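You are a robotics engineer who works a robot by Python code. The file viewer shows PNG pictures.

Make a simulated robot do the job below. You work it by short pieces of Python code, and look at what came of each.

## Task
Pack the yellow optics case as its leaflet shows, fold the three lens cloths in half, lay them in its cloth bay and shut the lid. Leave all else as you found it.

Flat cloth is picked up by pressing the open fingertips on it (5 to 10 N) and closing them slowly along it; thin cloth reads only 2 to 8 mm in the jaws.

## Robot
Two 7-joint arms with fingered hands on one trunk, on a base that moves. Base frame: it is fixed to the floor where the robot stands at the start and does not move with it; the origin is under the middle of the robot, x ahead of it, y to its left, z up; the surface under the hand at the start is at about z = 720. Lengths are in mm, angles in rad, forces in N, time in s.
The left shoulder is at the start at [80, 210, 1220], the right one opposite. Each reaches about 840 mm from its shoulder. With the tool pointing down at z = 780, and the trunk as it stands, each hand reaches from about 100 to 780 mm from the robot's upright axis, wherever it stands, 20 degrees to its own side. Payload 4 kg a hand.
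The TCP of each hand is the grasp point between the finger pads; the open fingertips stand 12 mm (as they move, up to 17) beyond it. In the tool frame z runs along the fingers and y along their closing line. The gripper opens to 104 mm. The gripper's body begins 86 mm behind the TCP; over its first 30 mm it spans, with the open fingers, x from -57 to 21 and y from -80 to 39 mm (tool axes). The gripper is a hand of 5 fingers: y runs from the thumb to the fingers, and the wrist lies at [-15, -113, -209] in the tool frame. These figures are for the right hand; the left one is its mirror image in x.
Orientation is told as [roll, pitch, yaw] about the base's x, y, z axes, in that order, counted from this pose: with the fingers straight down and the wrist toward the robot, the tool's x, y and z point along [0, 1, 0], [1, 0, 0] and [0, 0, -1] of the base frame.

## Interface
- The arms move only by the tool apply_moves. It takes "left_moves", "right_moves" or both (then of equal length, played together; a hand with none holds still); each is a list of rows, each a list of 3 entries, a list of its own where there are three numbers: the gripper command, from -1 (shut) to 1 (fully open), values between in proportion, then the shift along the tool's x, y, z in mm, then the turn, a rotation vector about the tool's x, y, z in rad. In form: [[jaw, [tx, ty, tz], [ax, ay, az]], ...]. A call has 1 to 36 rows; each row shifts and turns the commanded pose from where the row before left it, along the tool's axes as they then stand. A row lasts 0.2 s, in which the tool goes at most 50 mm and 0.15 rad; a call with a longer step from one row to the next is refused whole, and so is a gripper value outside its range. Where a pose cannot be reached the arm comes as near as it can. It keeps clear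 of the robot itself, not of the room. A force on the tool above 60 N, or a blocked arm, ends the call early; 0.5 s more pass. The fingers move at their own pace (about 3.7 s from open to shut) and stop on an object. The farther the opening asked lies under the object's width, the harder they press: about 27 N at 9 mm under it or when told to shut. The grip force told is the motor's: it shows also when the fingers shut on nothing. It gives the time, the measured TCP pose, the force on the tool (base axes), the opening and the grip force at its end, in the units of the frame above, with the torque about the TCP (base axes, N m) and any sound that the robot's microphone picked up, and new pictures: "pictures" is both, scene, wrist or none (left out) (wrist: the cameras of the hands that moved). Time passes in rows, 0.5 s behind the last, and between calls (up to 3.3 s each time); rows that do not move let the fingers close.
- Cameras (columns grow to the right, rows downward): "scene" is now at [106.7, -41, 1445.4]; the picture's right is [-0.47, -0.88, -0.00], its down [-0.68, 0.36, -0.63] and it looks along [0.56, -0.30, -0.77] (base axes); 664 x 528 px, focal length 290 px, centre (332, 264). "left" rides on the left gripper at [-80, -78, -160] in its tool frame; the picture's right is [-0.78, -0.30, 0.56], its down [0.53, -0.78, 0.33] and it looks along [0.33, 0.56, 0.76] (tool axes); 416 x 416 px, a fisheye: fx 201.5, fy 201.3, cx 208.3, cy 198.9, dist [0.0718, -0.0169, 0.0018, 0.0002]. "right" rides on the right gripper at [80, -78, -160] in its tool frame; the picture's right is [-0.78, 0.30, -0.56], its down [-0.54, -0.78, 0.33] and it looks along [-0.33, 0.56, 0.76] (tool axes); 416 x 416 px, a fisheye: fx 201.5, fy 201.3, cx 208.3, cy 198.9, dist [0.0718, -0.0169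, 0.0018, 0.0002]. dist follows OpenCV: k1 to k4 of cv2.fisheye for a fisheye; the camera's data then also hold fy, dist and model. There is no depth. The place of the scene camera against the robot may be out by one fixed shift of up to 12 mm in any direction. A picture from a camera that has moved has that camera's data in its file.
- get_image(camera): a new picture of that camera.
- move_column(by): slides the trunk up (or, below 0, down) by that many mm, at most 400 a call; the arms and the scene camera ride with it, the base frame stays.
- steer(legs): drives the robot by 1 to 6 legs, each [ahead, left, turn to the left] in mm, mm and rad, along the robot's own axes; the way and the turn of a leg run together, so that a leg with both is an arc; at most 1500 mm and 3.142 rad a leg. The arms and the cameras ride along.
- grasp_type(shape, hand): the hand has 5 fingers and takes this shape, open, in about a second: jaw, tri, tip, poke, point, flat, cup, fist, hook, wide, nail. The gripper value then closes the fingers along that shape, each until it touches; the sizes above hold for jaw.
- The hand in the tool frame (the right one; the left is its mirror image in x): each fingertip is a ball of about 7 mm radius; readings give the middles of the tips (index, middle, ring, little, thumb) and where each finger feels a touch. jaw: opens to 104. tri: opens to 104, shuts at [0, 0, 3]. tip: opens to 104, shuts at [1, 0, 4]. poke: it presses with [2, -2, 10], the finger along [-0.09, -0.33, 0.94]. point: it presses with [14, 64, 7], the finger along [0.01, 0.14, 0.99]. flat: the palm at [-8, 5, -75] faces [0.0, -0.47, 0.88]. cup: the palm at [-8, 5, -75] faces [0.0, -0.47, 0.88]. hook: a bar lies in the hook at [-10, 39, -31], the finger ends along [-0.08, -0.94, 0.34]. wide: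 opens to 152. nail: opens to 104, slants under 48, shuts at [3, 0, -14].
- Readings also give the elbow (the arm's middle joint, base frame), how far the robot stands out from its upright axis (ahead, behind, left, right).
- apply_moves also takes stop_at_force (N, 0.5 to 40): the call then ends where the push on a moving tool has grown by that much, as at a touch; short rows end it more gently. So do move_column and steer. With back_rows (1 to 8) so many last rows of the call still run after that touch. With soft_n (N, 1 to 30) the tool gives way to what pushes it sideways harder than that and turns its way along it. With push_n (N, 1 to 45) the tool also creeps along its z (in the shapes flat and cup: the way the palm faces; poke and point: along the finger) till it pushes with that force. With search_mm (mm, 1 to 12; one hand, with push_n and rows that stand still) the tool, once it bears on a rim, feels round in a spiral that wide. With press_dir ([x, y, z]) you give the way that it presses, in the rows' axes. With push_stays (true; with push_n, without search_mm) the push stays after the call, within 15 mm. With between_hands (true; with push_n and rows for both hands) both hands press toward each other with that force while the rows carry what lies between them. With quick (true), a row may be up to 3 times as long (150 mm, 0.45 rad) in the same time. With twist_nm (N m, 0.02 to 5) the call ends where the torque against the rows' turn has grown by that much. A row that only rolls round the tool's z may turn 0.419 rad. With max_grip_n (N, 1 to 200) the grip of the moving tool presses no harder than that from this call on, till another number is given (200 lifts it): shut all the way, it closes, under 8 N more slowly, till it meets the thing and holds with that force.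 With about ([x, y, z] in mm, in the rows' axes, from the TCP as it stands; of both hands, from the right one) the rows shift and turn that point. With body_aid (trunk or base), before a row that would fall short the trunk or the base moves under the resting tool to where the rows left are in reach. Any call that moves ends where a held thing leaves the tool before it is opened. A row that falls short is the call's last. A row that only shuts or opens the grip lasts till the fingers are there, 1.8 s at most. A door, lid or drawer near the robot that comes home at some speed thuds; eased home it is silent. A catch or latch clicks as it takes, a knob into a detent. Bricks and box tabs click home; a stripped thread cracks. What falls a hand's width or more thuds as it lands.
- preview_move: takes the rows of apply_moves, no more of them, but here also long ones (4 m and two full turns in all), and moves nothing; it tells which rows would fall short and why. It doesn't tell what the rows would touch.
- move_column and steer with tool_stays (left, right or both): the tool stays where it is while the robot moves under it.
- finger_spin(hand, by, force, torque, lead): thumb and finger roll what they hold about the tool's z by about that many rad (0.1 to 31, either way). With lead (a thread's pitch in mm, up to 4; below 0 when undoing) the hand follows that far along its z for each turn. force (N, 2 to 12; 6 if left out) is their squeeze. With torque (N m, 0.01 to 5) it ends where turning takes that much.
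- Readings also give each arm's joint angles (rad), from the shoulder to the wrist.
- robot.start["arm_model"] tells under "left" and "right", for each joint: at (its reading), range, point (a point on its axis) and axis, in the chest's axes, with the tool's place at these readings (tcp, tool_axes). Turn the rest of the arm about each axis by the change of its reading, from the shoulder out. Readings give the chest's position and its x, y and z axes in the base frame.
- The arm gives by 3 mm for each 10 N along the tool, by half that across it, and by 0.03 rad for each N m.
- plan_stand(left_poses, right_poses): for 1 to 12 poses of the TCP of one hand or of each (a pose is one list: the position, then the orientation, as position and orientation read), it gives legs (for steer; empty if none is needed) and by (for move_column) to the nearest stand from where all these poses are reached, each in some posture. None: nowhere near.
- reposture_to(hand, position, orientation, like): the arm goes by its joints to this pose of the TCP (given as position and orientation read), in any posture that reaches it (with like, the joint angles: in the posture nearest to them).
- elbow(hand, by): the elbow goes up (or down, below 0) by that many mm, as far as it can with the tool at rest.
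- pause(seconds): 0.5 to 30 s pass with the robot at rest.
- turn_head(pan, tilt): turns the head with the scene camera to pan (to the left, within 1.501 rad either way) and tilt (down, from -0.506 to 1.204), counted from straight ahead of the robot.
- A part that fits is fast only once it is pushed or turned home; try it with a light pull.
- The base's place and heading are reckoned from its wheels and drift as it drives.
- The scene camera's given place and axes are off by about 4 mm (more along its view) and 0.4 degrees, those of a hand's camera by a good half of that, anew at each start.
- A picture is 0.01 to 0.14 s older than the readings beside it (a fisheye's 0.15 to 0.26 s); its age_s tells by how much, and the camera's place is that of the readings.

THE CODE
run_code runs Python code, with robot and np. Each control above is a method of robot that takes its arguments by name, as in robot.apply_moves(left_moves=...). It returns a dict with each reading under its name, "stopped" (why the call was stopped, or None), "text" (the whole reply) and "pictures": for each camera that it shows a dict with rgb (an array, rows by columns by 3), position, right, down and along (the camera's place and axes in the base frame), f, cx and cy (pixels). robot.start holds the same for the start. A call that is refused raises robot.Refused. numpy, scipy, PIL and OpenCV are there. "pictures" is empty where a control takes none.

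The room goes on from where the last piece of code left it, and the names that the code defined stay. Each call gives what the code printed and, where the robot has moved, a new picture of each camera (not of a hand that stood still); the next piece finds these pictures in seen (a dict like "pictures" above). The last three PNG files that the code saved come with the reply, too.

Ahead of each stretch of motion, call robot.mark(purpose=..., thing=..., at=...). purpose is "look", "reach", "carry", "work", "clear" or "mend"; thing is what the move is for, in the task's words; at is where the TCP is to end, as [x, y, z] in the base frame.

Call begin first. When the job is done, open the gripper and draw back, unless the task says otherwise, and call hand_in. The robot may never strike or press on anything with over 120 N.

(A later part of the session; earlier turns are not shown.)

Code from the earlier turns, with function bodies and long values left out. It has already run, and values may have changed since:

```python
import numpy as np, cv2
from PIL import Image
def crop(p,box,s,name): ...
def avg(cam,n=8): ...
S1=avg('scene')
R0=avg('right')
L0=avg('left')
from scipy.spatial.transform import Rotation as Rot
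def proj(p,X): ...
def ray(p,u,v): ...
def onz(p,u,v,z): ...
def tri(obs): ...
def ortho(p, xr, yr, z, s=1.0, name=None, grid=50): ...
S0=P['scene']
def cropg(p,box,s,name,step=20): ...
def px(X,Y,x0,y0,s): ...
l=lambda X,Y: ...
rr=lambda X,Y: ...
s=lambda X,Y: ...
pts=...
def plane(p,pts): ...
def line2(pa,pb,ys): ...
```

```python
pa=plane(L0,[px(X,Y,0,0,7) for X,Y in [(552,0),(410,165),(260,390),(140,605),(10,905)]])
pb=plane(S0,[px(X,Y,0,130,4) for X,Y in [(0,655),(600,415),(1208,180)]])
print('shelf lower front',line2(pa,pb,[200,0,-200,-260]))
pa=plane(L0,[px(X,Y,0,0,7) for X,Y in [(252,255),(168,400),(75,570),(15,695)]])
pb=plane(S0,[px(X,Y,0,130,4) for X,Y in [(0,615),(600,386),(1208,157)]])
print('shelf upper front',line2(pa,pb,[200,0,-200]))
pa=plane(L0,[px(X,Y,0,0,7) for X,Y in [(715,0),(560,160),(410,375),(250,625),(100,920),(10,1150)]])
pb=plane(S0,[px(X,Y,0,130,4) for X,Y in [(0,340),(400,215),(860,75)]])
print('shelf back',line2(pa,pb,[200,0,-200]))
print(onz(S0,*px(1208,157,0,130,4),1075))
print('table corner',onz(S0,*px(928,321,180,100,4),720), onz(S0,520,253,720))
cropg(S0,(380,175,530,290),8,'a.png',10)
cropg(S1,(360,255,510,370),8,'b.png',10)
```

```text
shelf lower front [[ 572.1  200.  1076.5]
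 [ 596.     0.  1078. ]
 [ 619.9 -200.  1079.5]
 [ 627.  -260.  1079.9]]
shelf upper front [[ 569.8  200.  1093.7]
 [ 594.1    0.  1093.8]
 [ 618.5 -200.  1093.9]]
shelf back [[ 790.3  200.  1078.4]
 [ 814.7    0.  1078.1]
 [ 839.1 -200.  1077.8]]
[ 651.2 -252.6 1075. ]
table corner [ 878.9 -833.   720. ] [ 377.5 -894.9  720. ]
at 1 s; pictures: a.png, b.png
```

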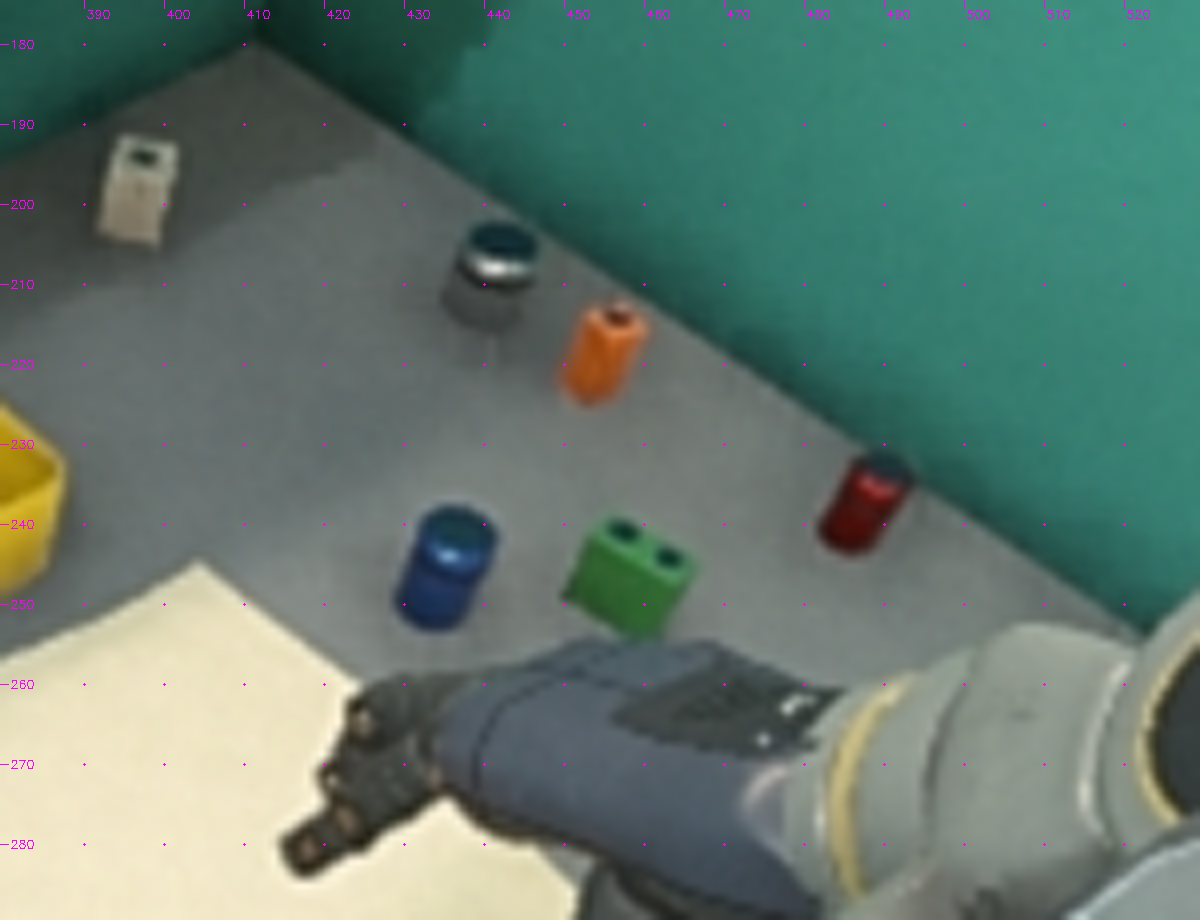

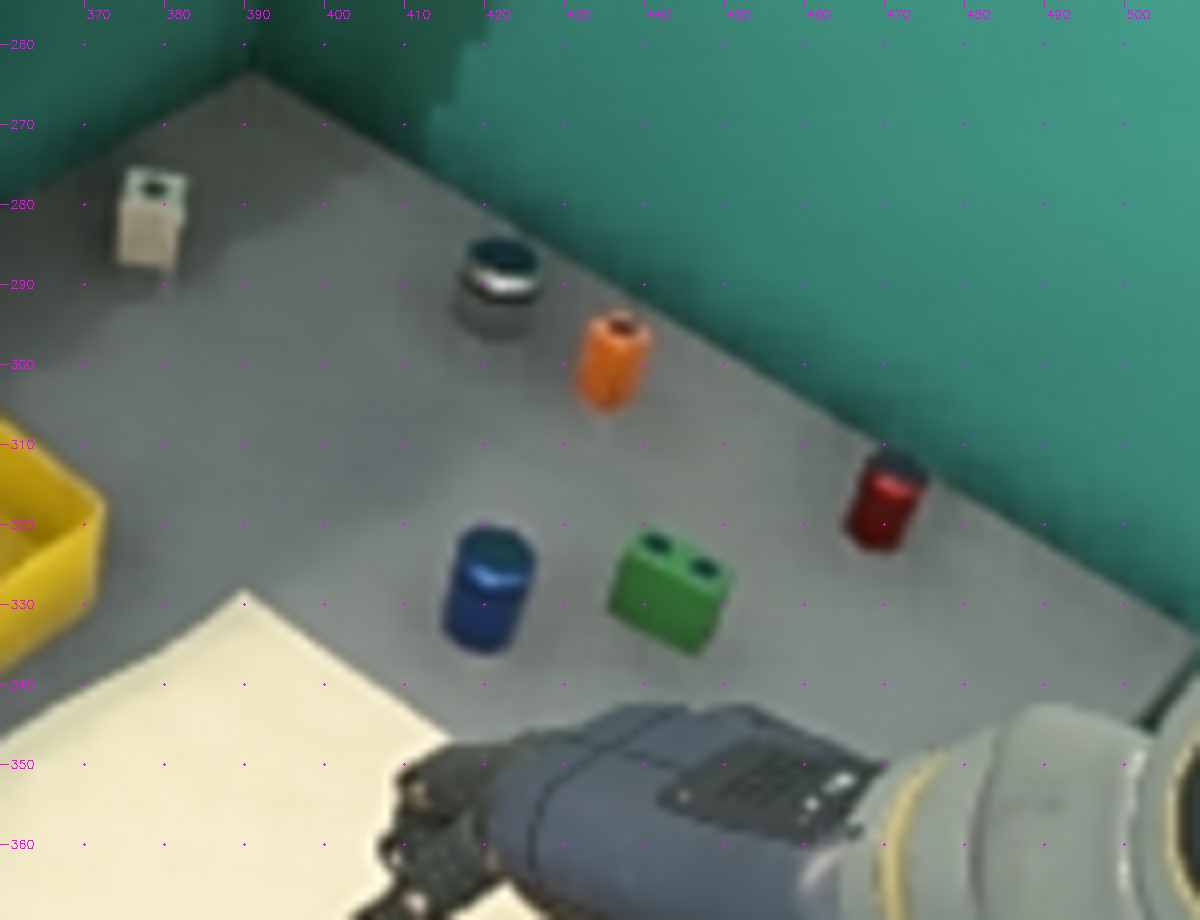

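```python
cropg(R0,(0,150,300,416),4,'a.png',20)
cropg(L0,(130,230,416,416),4,'b.png',20)
cropg(S0,(150,320,520,528),3.5,'c.png',20)
```

```text
at 1 s; pictures: a.png, b.png, c.png
```

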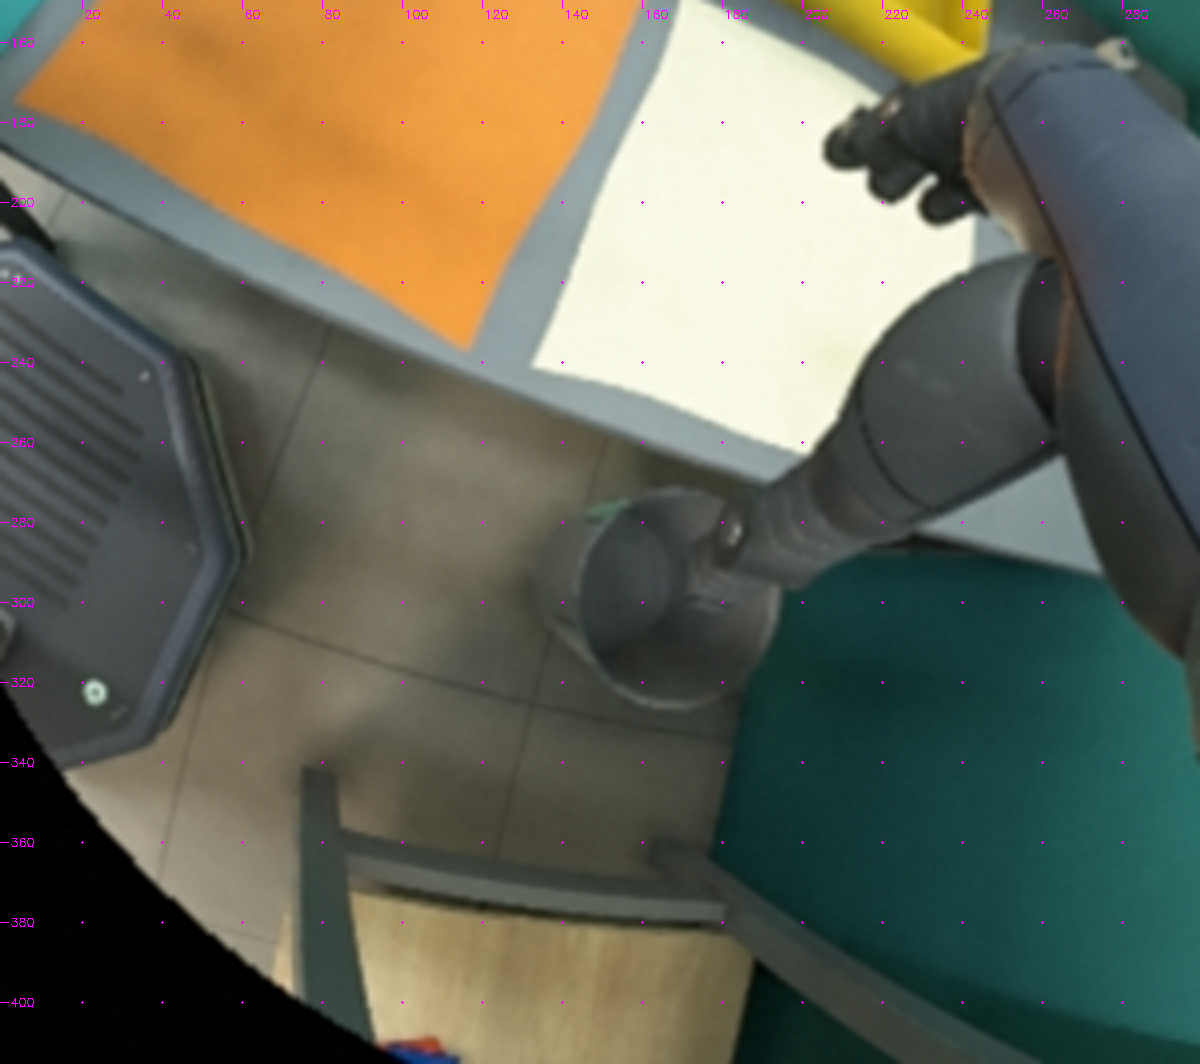

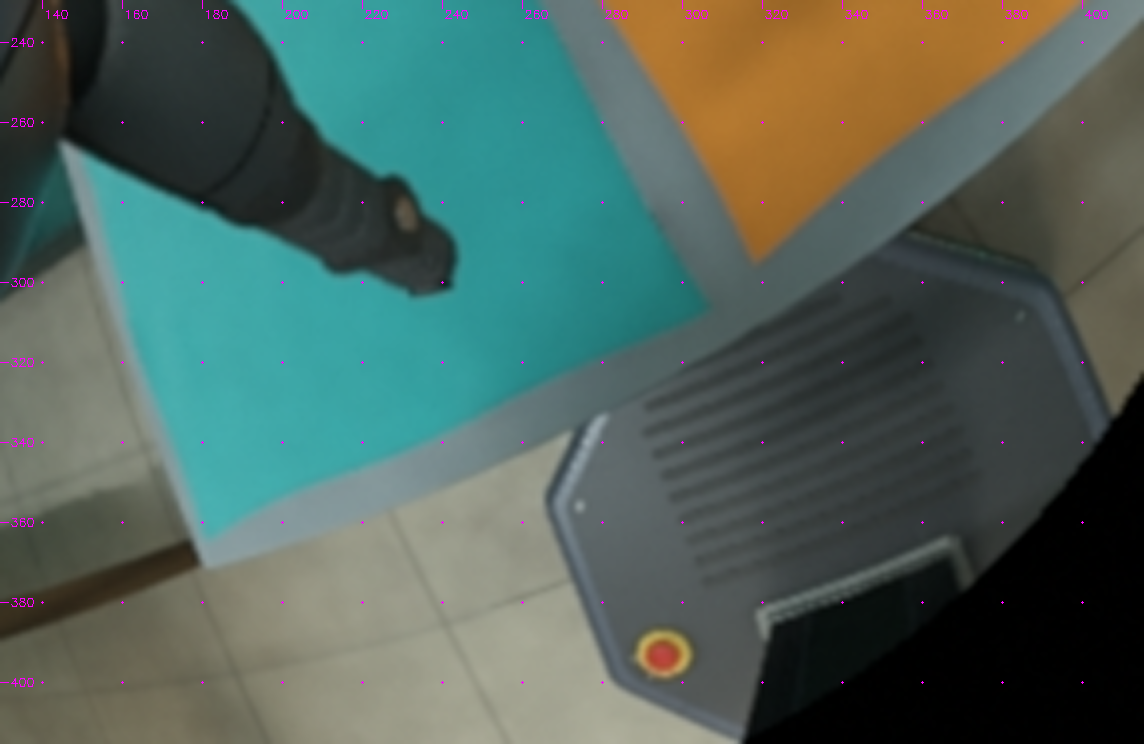

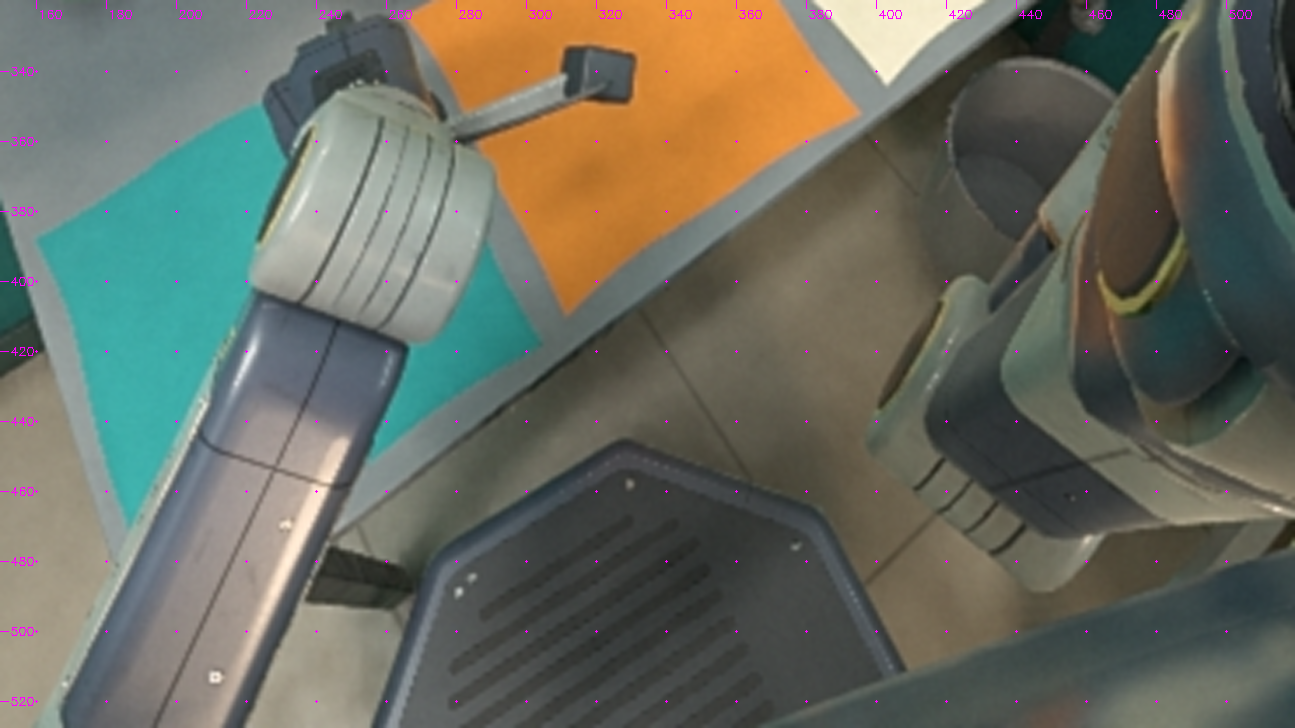

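```python
r_=lambda X,Y:(R0,)+px(X,Y,0,150,4)
l_=lambda X,Y:(L0,)+px(X,Y,130,230,4)
s_=lambda X,Y:(S0,)+px(X,Y,150,320,3.5)
print('screw FR',tri([r_(145,375),l_(1020,316),s_(796,546)]))
print('bin rim c',tri([r_(680,597),s_(1045,150)]))
for n,q in dict(binL=r_(580,600),binR=r_(780,600),binN=r_(680,708),binF=r_(680,488)).items(): print(n,onz(*q,280))
for n,q in dict(colFL=l_(760,612),colFR=l_(955,538),baseL=l_(545,495),baseLb=l_(612,680)).items(): print(n,onz(*q,250))
for n,q in dict(baseFR=s_(625,440),baseFL=s_(440,555),baseR=s_(820,505)).items(): print(n,onz(*q,250))
for n,q in dict(rack1=r_(318,768),rack2=r_(665,845),wall=r_(730,745),wall2=r_(775,620)).items(): print(n,onz(*q,0))
print('leg',onz(*s_(410,590),0))
for n,(X,Y) in dict(white=(130,228),silver=(485,303),orange=(590,385),blue=(433,607),green=(615,605),red=(847,533)).items():
    print(n,onz(S0,*px(X,Y,380,175,8),720))
```

```text
screw FR (array([ 156.3, -164.1,  553.1]), [array([-8.2, 18.2]), array([-0.4,  6.4]), array([-12.1, -25. ])])
bin rim c (array([ 252.6, -601.4,  396. ]), [array([-0.1, -0.5]), array([0.5, 0.2])])
binL [ 216.3 -553.3  280. ]
binR [ 297.8 -767.2  280. ]
binN [ 149.6 -697.3  280. ]
binF [ 366.2 -607.2  280. ]
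colFL [-59.7  84.5 250. ]
colFR [-60.4 -91.1 250. ]
baseL [112.3 232.7 250. ]
baseLb [-90.5 235.9 250. ]
baseFR [ 247.4 -100.   250. ]
baseFL [247.1  98.1 250. ]
baseR [ 110.3 -242.6  250. ]
rack1 [-114.2 -417.2    0. ]
rack2 [ -63.3 -885.1    0. ]
wall [ 103.  -928.1    0. ]
wall2 [ 299.8 -930.2    0. ]
leg [262.4 168.5   0. ]
white [ 784.6 -683.1  720. ]
silver [ 660.6 -798.5  720. ]
orange [ 594.3 -802.5  720. ]
blue [ 521.9 -648.4  720. ]
green [ 486.9 -716.7  720. ]
red [ 471.4 -834.8  720. ]
at 1 s; pictures: none, as the robot has not moved
```

```python
from scipy.optimize import least_squares
np.set_printoptions(precision=2,suppress=True,linewidth=170)
RZ=np.array([[0,1,0],[1,0,0],[0,0,-1.]])
def Rof(o): return Rot.from_euler('xyz',o).as_matrix()@RZ
def oof(R): return Rot.from_matrix(R@RZ.T).as_euler('xyz')
AM=robot.start['arm_model']
def fk(h,q):
    m=AM[h]; R=np.eye(3); t=np.zeros(3); pts=[]; axs=[]
    for i in range(7):
        a=np.array(m['axis'][i]); a=a/np.linalg.norm(a); p=np.array(m['point'][i])
        pts.append(R@p+t); axs.append(R@a)
        Ri=Rot.from_rotvec(a*(q[i]-m['at'][i])).as_matrix()
        t=t+R@(p-Ri@p); R=R@Ri
    return R@np.array(m['tcp'])+t, R@np.array(m['tool_axes']).T, np.array(pts), np.array(axs)
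def ik(h,pos,ori,stand,q0=None,w=3.0):
    bx,by,hd,cz=stand; Rb=Rot.from_euler('z',hd).as_matrix(); c=np.array([bx,by,cz])
    pt=Rb.T@(np.array(pos)-c); Rt=Rb.T@Rof(ori); m=AM[h]; rg=np.array(m['range'])
    q0=np.clip(np.array(m['at']) if q0 is None else np.array(q0),rg[:,0]+0.021,rg[:,1]-0.021)
    def f(q):
        p,R,_,_=fk(h,q)
        return np.r_[p-pt,200*Rot.from_matrix(R.T@Rt).as_rotvec(),0.1*w*(q-q0)]
    s=least_squares(f,q0,bounds=(rg[:,0]+0.02,rg[:,1]-0.02))
    p,R,pts,axs=fk(h,s.x)
    return s.x,np.linalg.norm(f(s.x)[:6]),pts@Rb.T+c,axs@Rb.T
TY=0.119
for stand in [(150,-200,0.12,1220),(150,-200,0.12,1140),(170,-210,0.2,1160)]:
    print(stand)
    for n,h,p,o in [('blue','right',(517,-642,755),(0,0,-0.2)),('silver','right',(655,-792,755),(0,0,-0.2)),('red','right',(466,-828,755),(0,0,-0.1)),('white','right',(778,-677,755),(0,0,-0.4)),
      ('hBL','right',(695,-55,785),(0,0,0.5)),('hBL0','right',(695,-55,785),(0,0,0.12)),('hBR','right',(710,-170,785),(0,0,0.12)),('hFM','right',(590,-125,785),(0,0,0.12)),('purple','left',(650,25,755),(0,0,0.12)),('green','left',(655,155,755),(0,0,0.12))]:
        q,e,pts,ax=ik(h,p,o,stand); print('  ',n,round(e,1),q,'elb',pts[3].round(),'wr',pts[5].round(),ax[5])
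```

```text
(150, -200, 0.12, 1220)
   blue 0.0 [ 0.87  0.01  0.25  1.64  0.48 -1.21 -0.88] elb [ 244. -383.  920.] wr [ 403. -634.  964.] [-0.73 -0.5  -0.46]
   silver 0.0 [ 0.97  0.72  0.19  0.74  0.39 -1.02 -0.96] elb [ 376. -533.  982.] wr [ 541. -784.  964.] [-0.76 -0.43 -0.49]
   red 0.0 [ 1.31  0.58  0.29  0.96  0.48 -1.39 -1.41] elb [ 313. -534.  959.] wr [ 352. -832.  964.] [-0.8  -0.08 -0.59]
   white 0.0 [ 0.62  0.72  0.11  0.72  0.07 -0.81 -0.23] elb [ 416. -484.  983.] wr [ 668. -647.  964.] [-0.55 -0.82 -0.14]
   hBL 0.0 [-0.41  0.59 -0.25  1.05 -0.04 -1.    0.29] elb [ 385. -327.  960.] wr [ 603. -123.  994.] [ 0.66 -0.73  0.17]
   hBL0 0.0 [-0.48  0.63 -0.31  0.98 -0.28 -1.13  0.84] elb [ 391. -312.  967.] wr [584. -84. 994.] [ 0.67 -0.59  0.45]
   hBR 0.0 [-0.21  0.43 -0.28  1.27 -0.2  -1.12  0.54] elb [ 357. -368.  940.] wr [ 599. -199.  994.] [ 0.51 -0.8   0.31]
   hFM 0.0 [-0.27  0.23 -0.52  1.54 -0.35 -1.29  0.83] elb [ 305. -388.  924.] wr [ 479. -154.  994.] [ 0.67 -0.6   0.44]
   purple 0.0 [-0.19  0.18  0.11  1.46 -0.08 -1.    0.09] elb [238.  14. 922.] wr [536.  26. 964.] [ 0.04 -1.   -0.06]
   green 0.0 [ 0.11  0.29  0.2   1.34  0.16 -1.02 -0.37] elb [270.  30. 927.] wr [541. 156. 964.] [ 0.4  -0.89  0.22]
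(150, -200, 0.12, 1140)
   blue 0.0 [ 0.88  0.09  0.27  1.84  0.44 -1.47 -0.77] elb [ 262. -399.  840.] wr [ 403. -634.  964.] [-0.69 -0.6  -0.42]
   silver 0.0 [ 0.96  0.74  0.18  0.97  0.35 -1.25 -0.84] elb [ 381. -536.  906.] wr [ 541. -784.  964.] [-0.71 -0.54 -0.45]
   red 0.0 [ 1.3   0.62  0.28  1.17  0.46 -1.6  -1.27] elb [ 318. -543.  885.] wr [ 352. -832.  964.] [-0.79 -0.22 -0.57]
   white 0.0 [ 0.62  0.74  0.09  0.95  0.05 -1.06 -0.19] elb [ 420. -486.  907.] wr [ 668. -647.  964.] [-0.52 -0.84 -0.12]
   hBL 0.0 [-0.39  0.66 -0.27  1.22 -0.   -1.23  0.27] elb [ 402. -321.  891.] wr [ 603. -123.  994.] [ 0.65 -0.74  0.16]
   hBL0 0.0 [-0.46  0.7  -0.31  1.16 -0.23 -1.35  0.75] elb [ 406. -306.  899.] wr [584. -84. 994.] [ 0.63 -0.66  0.41]
   hBR 0.0 [-0.21  0.52 -0.28  1.44 -0.15 -1.36  0.48] elb [ 379. -362.  870.] wr [ 599. -199.  994.] [ 0.47 -0.83  0.28]
   hFM 0.0 [-0.31  0.33 -0.48  1.71 -0.3  -1.54  0.75] elb [ 331. -373.  851.] wr [ 479. -154.  994.] [ 0.63 -0.66  0.41]
   purple 0.0 [-0.18  0.26  0.1   1.65 -0.08 -1.27  0.07] elb [260.  13. 845.] wr [536.  26. 964.] [ 0.06 -1.   -0.04]
   green 0.0 [ 0.11  0.36  0.2   1.53  0.13 -1.27 -0.32] elb [289.  35. 853.] wr [541. 156. 964.] [ 0.37 -0.91  0.19]
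(170, -210, 0.2, 1160)
   blue 0.0 [ 0.97 -0.    0.35  1.86  0.5  -1.44 -0.88] elb [ 279. -381.  860.] wr [ 403. -634.  964.] [-0.73 -0.51 -0.46]
   silver 0.0 [ 1.07  0.65  0.23  1.04  0.36 -1.27 -0.92] elb [ 400. -524.  911.] wr [ 541. -784.  964.] [-0.74 -0.47 -0.48]
   red 0.0 [ 1.43  0.58  0.32  1.17  0.46 -1.61 -1.37] elb [ 344. -538.  900.] wr [ 352. -832.  964.] [-0.8  -0.12 -0.59]
   white 0.0 [ 0.7   0.62  0.15  1.08  0.07 -1.07 -0.26] elb [ 430. -473.  905.] wr [ 668. -647.  964.] [-0.56 -0.81 -0.15]
   hBL 0.0 [-0.33  0.55 -0.29  1.31 -0.05 -1.23  0.33] elb [ 413. -333.  895.] wr [ 603. -123.  994.] [ 0.68 -0.7   0.2 ]
   hBL0 0.0 [-0.41  0.6  -0.34  1.25 -0.27 -1.37  0.81] elb [ 418. -317.  902.] wr [584. -84. 994.] [ 0.66 -0.62  0.44]
   hBR 0.0 [-0.14  0.4  -0.31  1.53 -0.2  -1.35  0.53] elb [ 384. -372.  877.] wr [ 599. -199.  994.] [ 0.5  -0.81  0.3 ]
   hFM 0.0 [-0.24  0.23 -0.54  1.75 -0.36 -1.52  0.82] elb [ 340. -386.  864.] wr [ 479. -154.  994.] [ 0.66 -0.61  0.44]
   purple 0.0 [-0.22  0.23  0.08  1.62 -0.06 -1.2   0.06] elb [253.   9. 863.] wr [536.  26. 964.] [ 0.07 -1.   -0.04]
   green 0.0 [ 0.07  0.34  0.18  1.49  0.15 -1.21 -0.35] elb [284.  30. 871.] wr [541. 156. 964.] [ 0.38 -0.9   0.2 ]
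at 1 s; pictures: none, as the robot has not moved
```

```python
r=robot.plan_stand(right_poses=[[517,-642,755,0,0,-0.2],[655,-792,755,0,0,-0.2],[466,-828,755,0,0,-0.1],[778,-677,755,0,0,-0.4],[695,-55,785,0,0,0.4],[710,-170,785,0,0,0.12],[590,-125,785,0,0,0.12]],left_poses=[[650,25,755,0,0,0.12],[655,155,755,0,0,0.12],[590,-70,785,0,0,0.12]])
print(r['text'])
```

```text
legs: [[225.0, -150.0, 0.0]]
by: -200.0
at 1 s; pictures: scene
```

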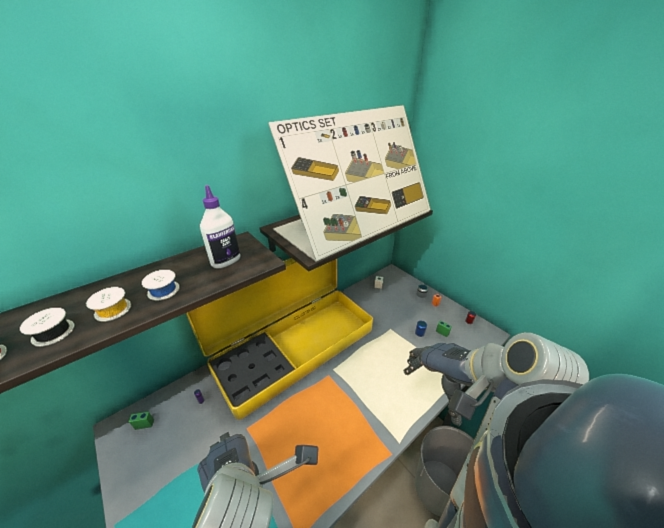

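```python
LOG=[]
def show(r,hands=('left','right')):
    global last
    last=r
    print('t',r['time'],'stopped:',r['stopped'])
    for h in hands:
        print(' ',h,np.array(r[h+'_position']),np.array(r[h+'_orientation']).round(3).tolist(),'F',r[h+'_ft_force'],'w',r[h+'_grip_width'],'gf',r[h+'_finger_force'],'elb',r[h+'_elbow'])
robot.mark(purpose="reach", thing="optics parts on the table", at=[480,-537,942])
r=robot.steer(legs=[[148,-204,0.12]])
print(r['text']); last=r
```

```text
time: 3.1
left_position: [526.1, -177.9, 859.2]
left_orientation: [-0.003, 0.0, 0.121]
left_ft_force: [-0.5, 0.4, 0.7]
left_moment: [0.03, 0.0, -0.02]
left_grip_width: 103.7
left_finger_force: 0.0
left_shape: jaw
left_fingertips: [[-5.7, 57.9, 2.7], [10.8, 59.0, 4.3], [28.6, 60.3, 0.2], [42.8, 57.5, -19.1], [-0.1, -59.3, 1.6]]
left_joint angles: [-0.721, 0.124, -0.223, 1.902, -0.482, -1.607, 0.829]
left_elbow: [237.0, 18.0, 920.0]
right_position: [485.3, -534.1, 943.2]
right_orientation: [0.0, 0.0, 0.119]
right_ft_force: [-0.2, -1.1, -0.2]
right_moment: [0.29, -0.19, -0.18]
right_grip_width: 103.7
right_finger_force: 0.1
right_shape: jaw
right_fingertips: [[6.7, 57.9, 2.9], [-11.0, 59.1, 4.1], [-28.0, 59.2, 0.4], [-42.7, 57.1, -19.1], [-0.3, -59.8, 2.1]]
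right_joint angles: [0.885, 0.103, 0.267, 2.292, 0.623, -2.012, -0.771]
right_elbow: [283.0, -397.0, 919.0]
trunk travel left (down, up): [-595.0, 245.0]
robot x, y, heading: [167.9, -196.0, 0.121]
stands out: [440.0, 270.0, 300.0, 440.0]
chest position: [165.5, -193.1, 1219.5]
chest axes: [[0.9928, 0.1196, 0.0004], [-0.1196, 0.9928, -0.001], [-0.0005, 0.001, 1.0]]
head pan, tilt: [-0.552, 0.618]
at 3 s; pictures: scene, right, left
```

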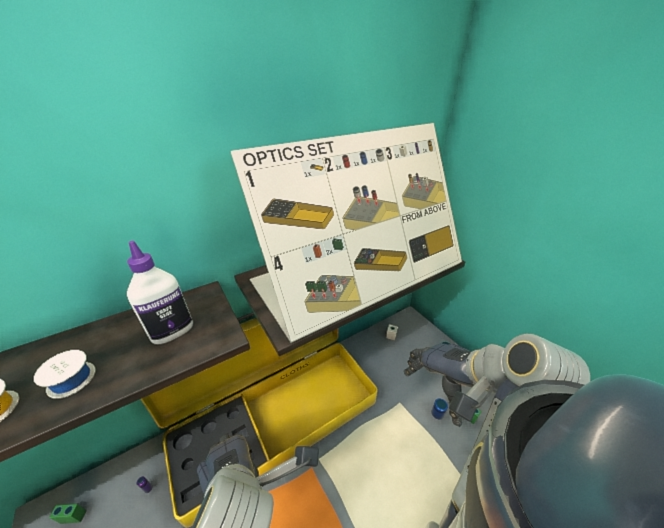

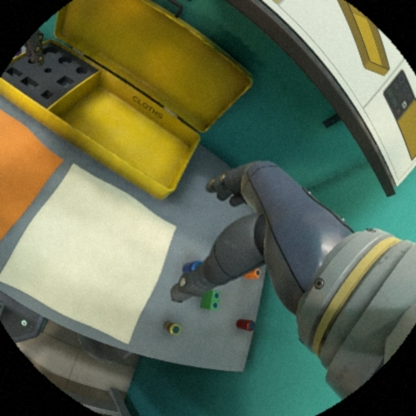

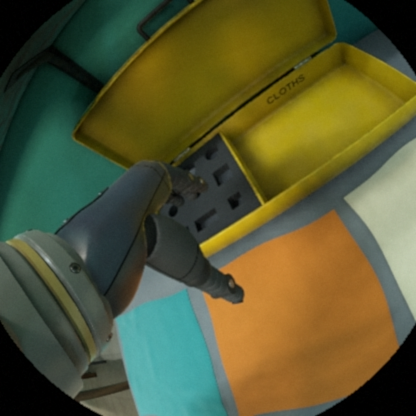

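```python
S2=avg('scene',12); R1=avg('right',12); L1=avg('left',12)
def rect(p,quad,W,H,name):
    M=cv2.getPerspectiveTransform(np.float32([[0,0],[W,0],[W,H],[0,H]]),np.float32(quad))
    im=cv2.warpPerspective(p['rgb'],M,(W,H),flags=cv2.INTER_LANCZOS4|cv2.WARP_INVERSE_MAP)
    Image.fromarray(im).save(name); return im
rect(S2,[(231,151),(433,123),(462,260),(291,342)],1500,1060,'a.png')
cropg(R1,(130,230,290,380),7,'b.png',10)
cropg(L1,(150,120,280,260),8,'c.png',10)
```

```text
at 3 s; pictures: a.png, b.png, c.png
```

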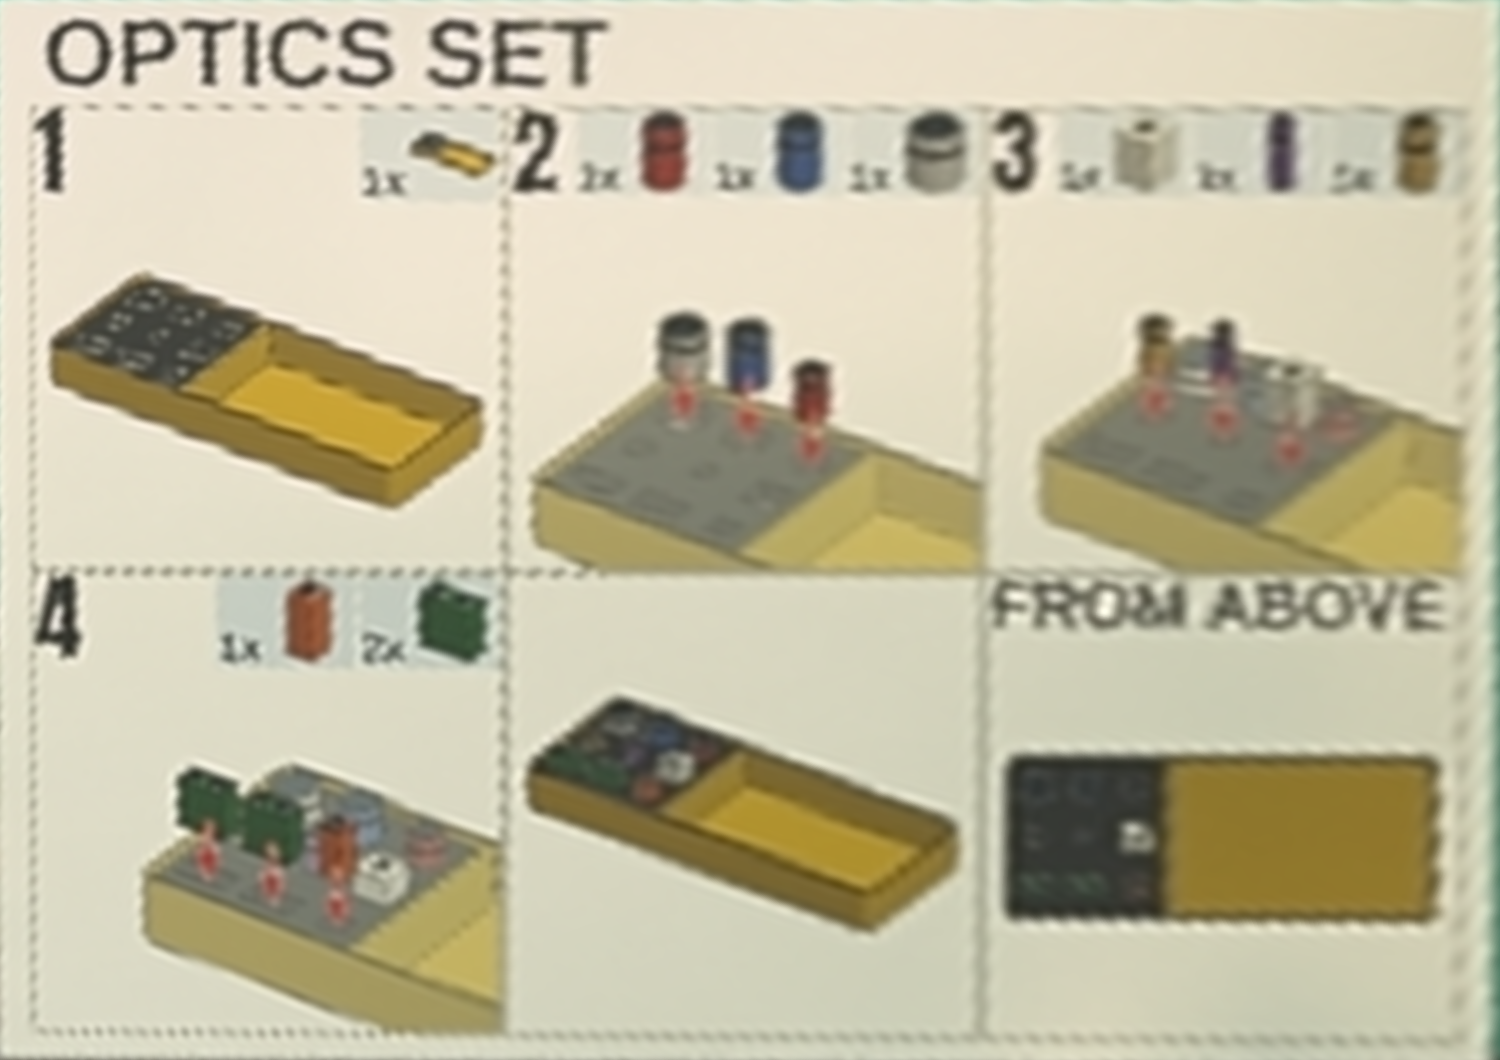

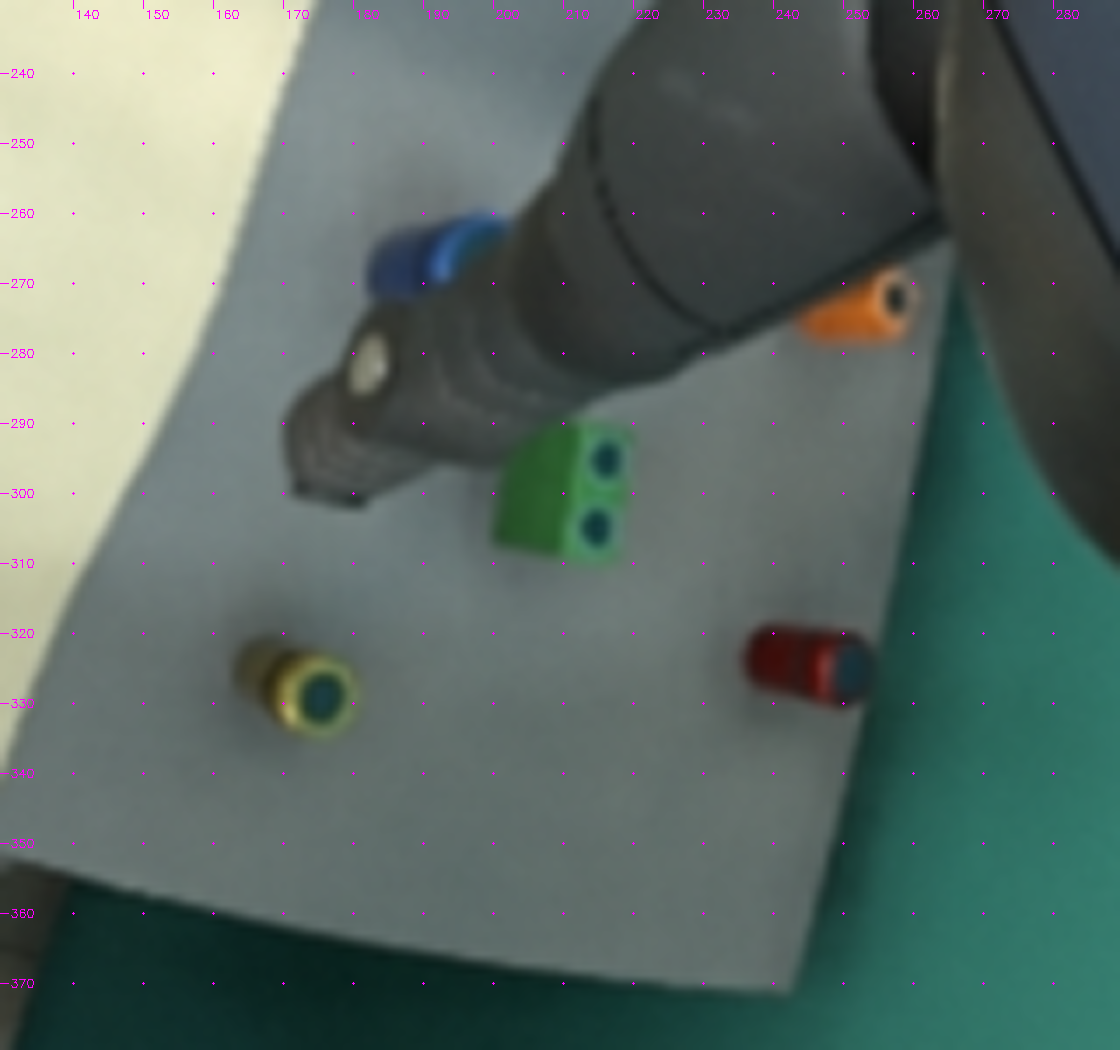

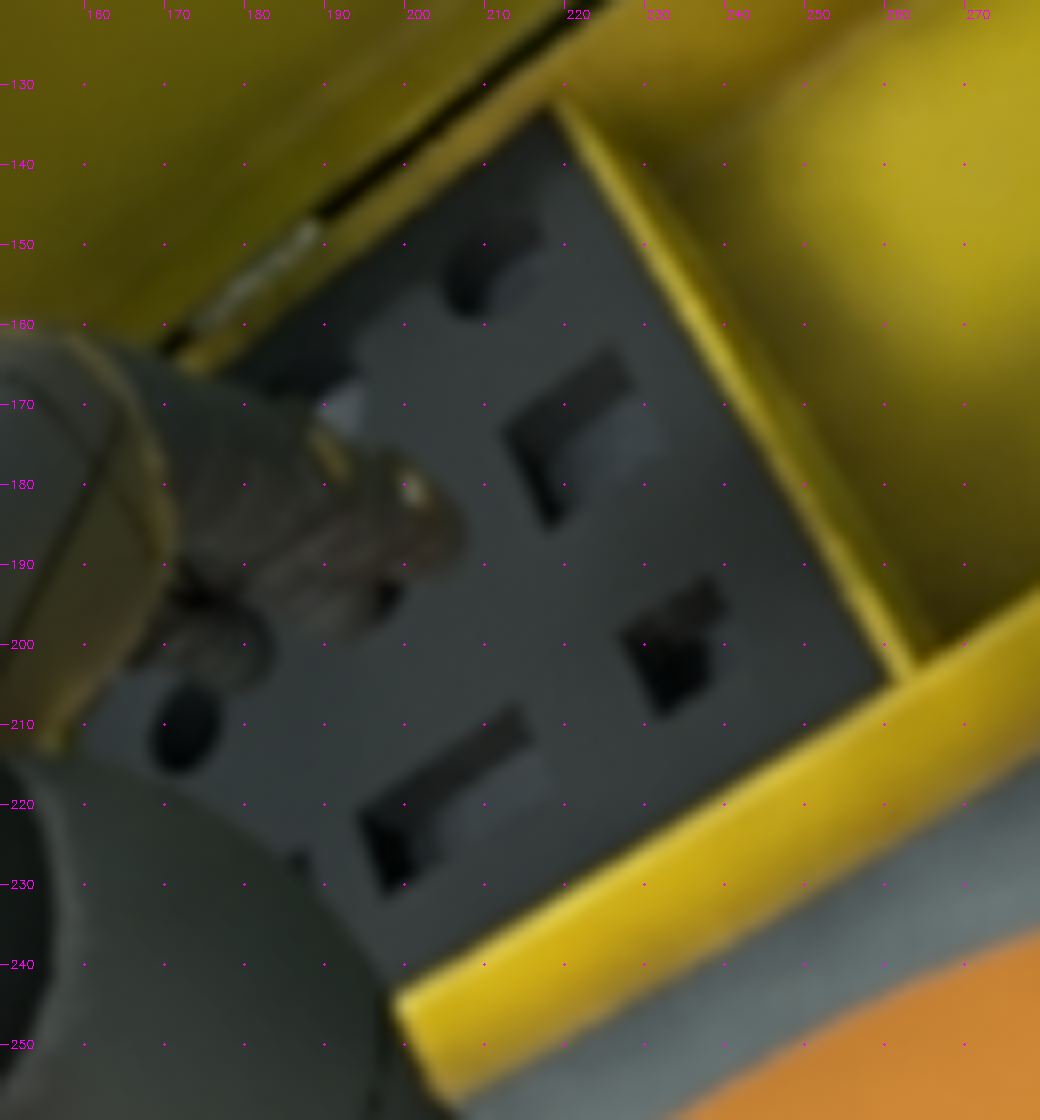

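```python
cT,sT=np.cos(TY),np.sin(TY)
def toT(p): p=np.asarray(p,float); return np.array([cT*p[0]+sT*p[1],-sT*p[0]+cT*p[1],*p[2:]])
def frT(p): p=np.asarray(p,float); return np.array([cT*p[0]-sT*p[1],sT*p[0]+cT*p[1],*p[2:]])
r1=lambda X,Y:(R1,)+px(X,Y,130,230,7)
s0=lambda X,Y:(S0,)+px(X,Y,380,175,8)
s1=lambda X,Y:(S1,)+px(X,Y,360,255,8)
for n,o in dict(red=[r1(850,670),s0(888,466),s1(900,467)],g1=[r1(605,459),s0(623,531),s1(656,543)],g2=[r1(596,527),s0(668,558),s1(705,568)],orange=[r1(896,298),s0(617,316),s1(622,327)]).items():
    print(n,*tri(o))
for z in (720,725): print('table FR corner',toT(onz(*r1(793,993),z)),toT(onz(*r1(953,280),z)),toT(onz(*r1(130,880),z)))
print('brass',onz(*r1(322,697),768),onz(*r1(265,665),722))
print('red',onz(*r1(850,670),762),onz(*r1(775,657),722))
cropg(R1,(0,0,416,416),3,'a.png',20)
im=np.clip((R1['rgb']/255.)**0.5*255,0,255).astype(np.uint8)
cropg(im,(0,260,300,416),4,'b.png',20)
```

```text
red [ 468.08 -822.79  763.34] [array([3.2, 2.1]), array([-1.6,  1.2]), array([-0.9,  0.3])]
g1 [ 480.48 -680.06  787.88] [array([1.2, 2.9]), array([-1.2,  0.2]), array([-0.8, -0.2])]
g2 [ 464.83 -691.55  781.03] [array([1.6, 3. ]), array([-1.2,  0.3]), array([-1. , -0.1])]
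orange [ 546.95 -720.32  831.6 ] [array([1.1, 3.2]), array([-1.2, -0.1]), array([-1., -0.])]
table FR corner [ 254.55 -921.28  720.  ] [ 531.2 -915.3  720. ] [ 251.17 -673.68  720.  ]
table FR corner [ 255.67 -915.87  725.  ] [ 528.71 -909.97  725.  ] [ 252.34 -671.5   725.  ]
brass [ 398.21 -640.27  768.  ] [ 399.24 -644.55  722.  ]
red [ 469.46 -812.08  762.  ] [ 470.24 -816.37  722.  ]
at 3 s; pictures: a.png, b.png
```

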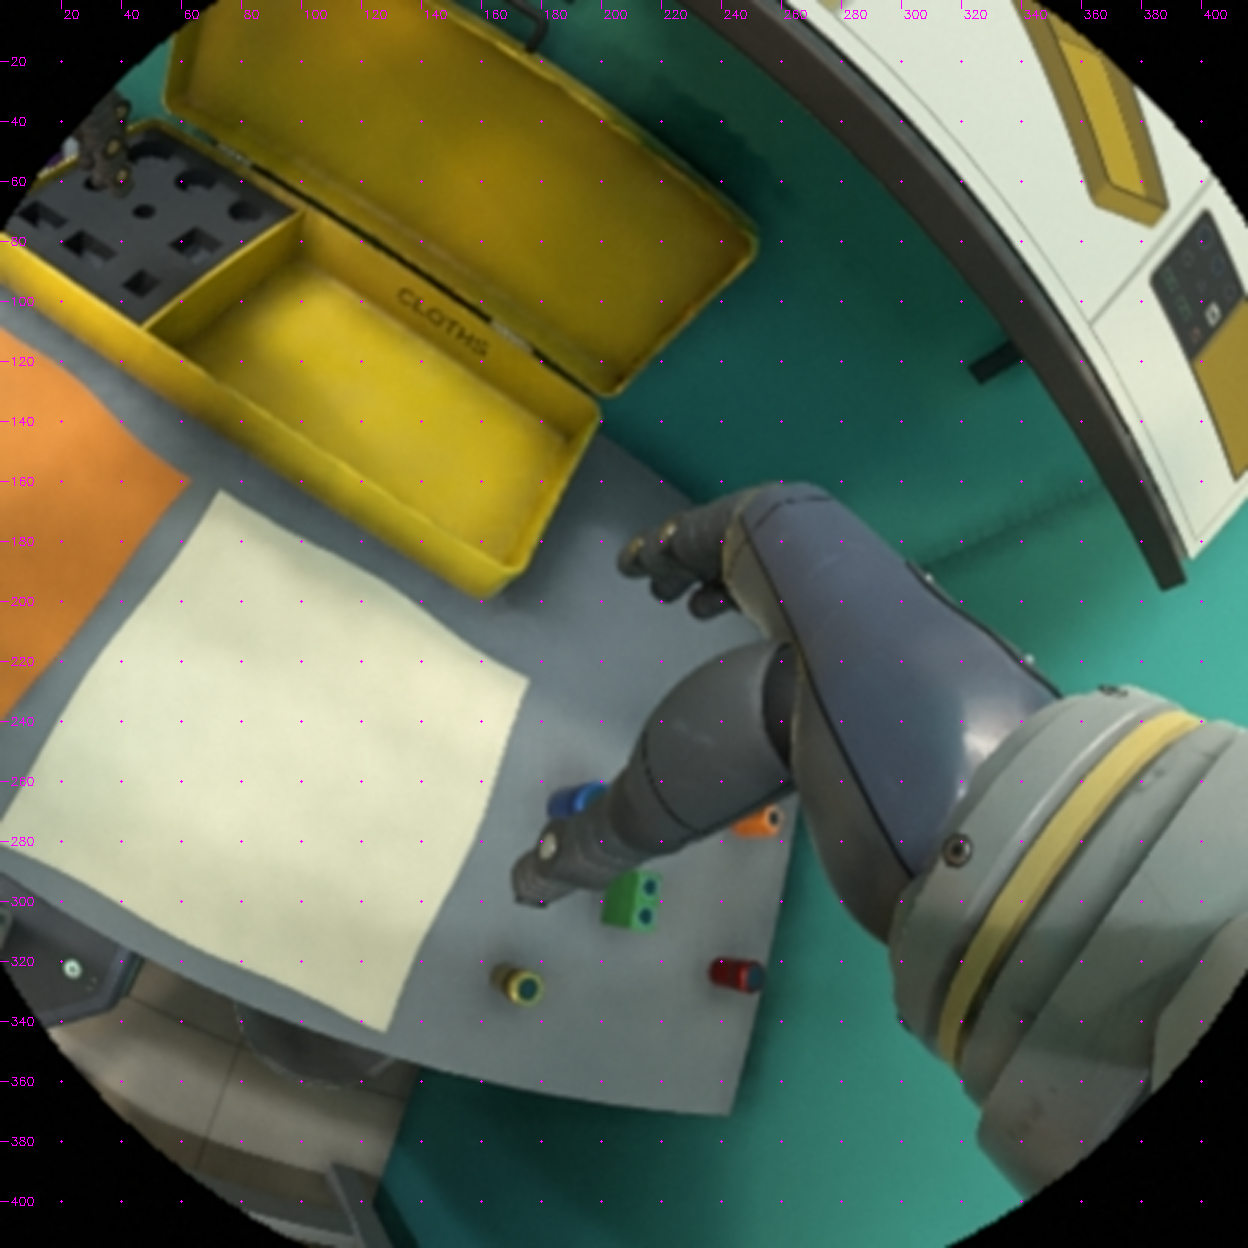

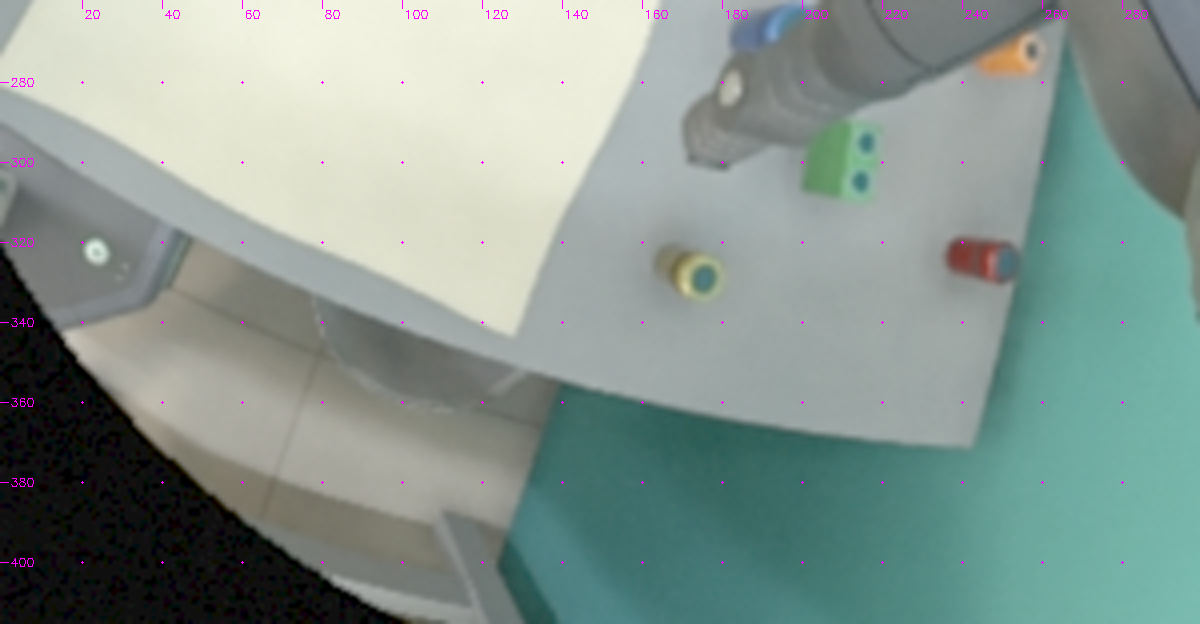

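```python
from scipy.ndimage import map_coordinates, gaussian_filter
def samp(im,uv):
    return np.stack([map_coordinates(im[...,c],[uv[...,1],uv[...,0]],order=3,mode='nearest',prefilter=False) for c in range(3)],-1)
def prep(p):
    if '_sp' not in p:
        from scipy.ndimage import spline_filter
        p['_sp']=np.stack([spline_filter(p['rgb'][...,c].astype(float),3) for c in range(3)],-1)
    return p['_sp']
def edge(p,c,n,w=3.0):
    t=np.arange(-w-0.5,w+0.51,0.1); v=samp(prep(p),c+t[:,None]*n)
    g=np.linalg.norm(v[10:]-v[:-10],axis=1); t=t[5:-5]
    i=np.argmax(g); th=0.6*g[i]; a=i;b=i
    while a>0 and g[a-1]>th:a-=1
    while b<len(g)-1 and g[b+1]>th:b+=1
    ww=g[a:b+1]-th
    return (ww@t[a:b+1])/max(ww.sum(),1e-9),g[i]
def corner(p,c,d1,d2,s0=2.5,s1=8,w=4):
    c=np.array(c,float); ds=[d1/np.linalg.norm(d1),d2/np.linalg.norm(d2)]
    for it in range(4):
        Ls=[];res=0;gm=1e9
        for k in range(2):
            d=ds[k]; n=np.array([-d[1],d[0]]); ss=np.linspace(s0+(3 if it==0 else 0),s1+(3 if it==0 else 0),7)
            e=np.array([edge(p,c+s*d,n,w if it==0 else 2) for s in ss])
            a,b=np.polyfit(ss,e[:,0],1); res=max(res,np.std(e[:,0]-a*ss-b)); gm=min(gm,e[:,1].min())
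            dd=d+a*n; dd/=np.linalg.norm(dd); Ls.append((c+b*n,dd)); ds[k]=dd
        t=np.linalg.solve(np.array([Ls[0][1],-Ls[1][1]]).T,Ls[1][0]-Ls[0][0]); c=Ls[0][0]+t[0]*Ls[0][1]
    return c,res,gm
CL={'o':[(517,-54),(535,-300),(288,-319),(267,-73)],'w':[(545,-319),(575,-566),(330,-596),(296,-349)],'t':[(480,222),(503,-22),(255,-53),(227,192)]}
IM={'S0':S0,'S1':S1,'S2':S2,'L0':L0,'L1':L1,'R0':R0,'R1':R1}
OBS=[];tiles=[]
for nm,p in IM.items():
    H,W=p['rgb'].shape[:2]
    for k,cs in CL.items():
        for i in range(4):
            off=np.array([8,-5,0]) if nm[0]=='S' else np.zeros(3)
            X=np.array([*cs[i],722.])+off; A=np.array([*cs[(i+1)%4],722.])+off; B=np.array([*cs[i-1],722.])+off
            c=proj(p,X)
            if not(np.all(np.isfinite(c)) and 5<c[0]<W-5 and 5<c[1]<H-5): continue
            try: c2,res,gm=corner(p,c,proj(p,X+0.1*(A-X))-c,proj(p,X+0.1*(B-X))-c)
            except Exception: continue
            if res<0.12 and gm>18 and np.linalg.norm(c2-c)<8:
                OBS.append((nm,k+str(i),c2))
                t=cv2.warpAffine(p['rgb'],np.float32([[6,0,60-6*c2[0]],[0,6,60-6*c2[1]]]),(120,120),flags=cv2.INTER_CUBIC)
                cv2.circle(t,(60,60),2,(255,0,0),-1); cv2.putText(t,nm+' '+k+str(i),(2,12),0,0.45,(255,0,255),1); tiles.append(t)
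def mont(tiles,n,name):
    tiles=list(tiles)
    while len(tiles)%n: tiles.append(np.zeros_like(tiles[0]))
    Image.fromarray(np.vstack([np.hstack(tiles[i:i+n]) for i in range(0,len(tiles),n)])).save(name)
mont(tiles,10,'a.png'); print(len(OBS))
```

```text
36
at 3 s; pictures: a.png
```

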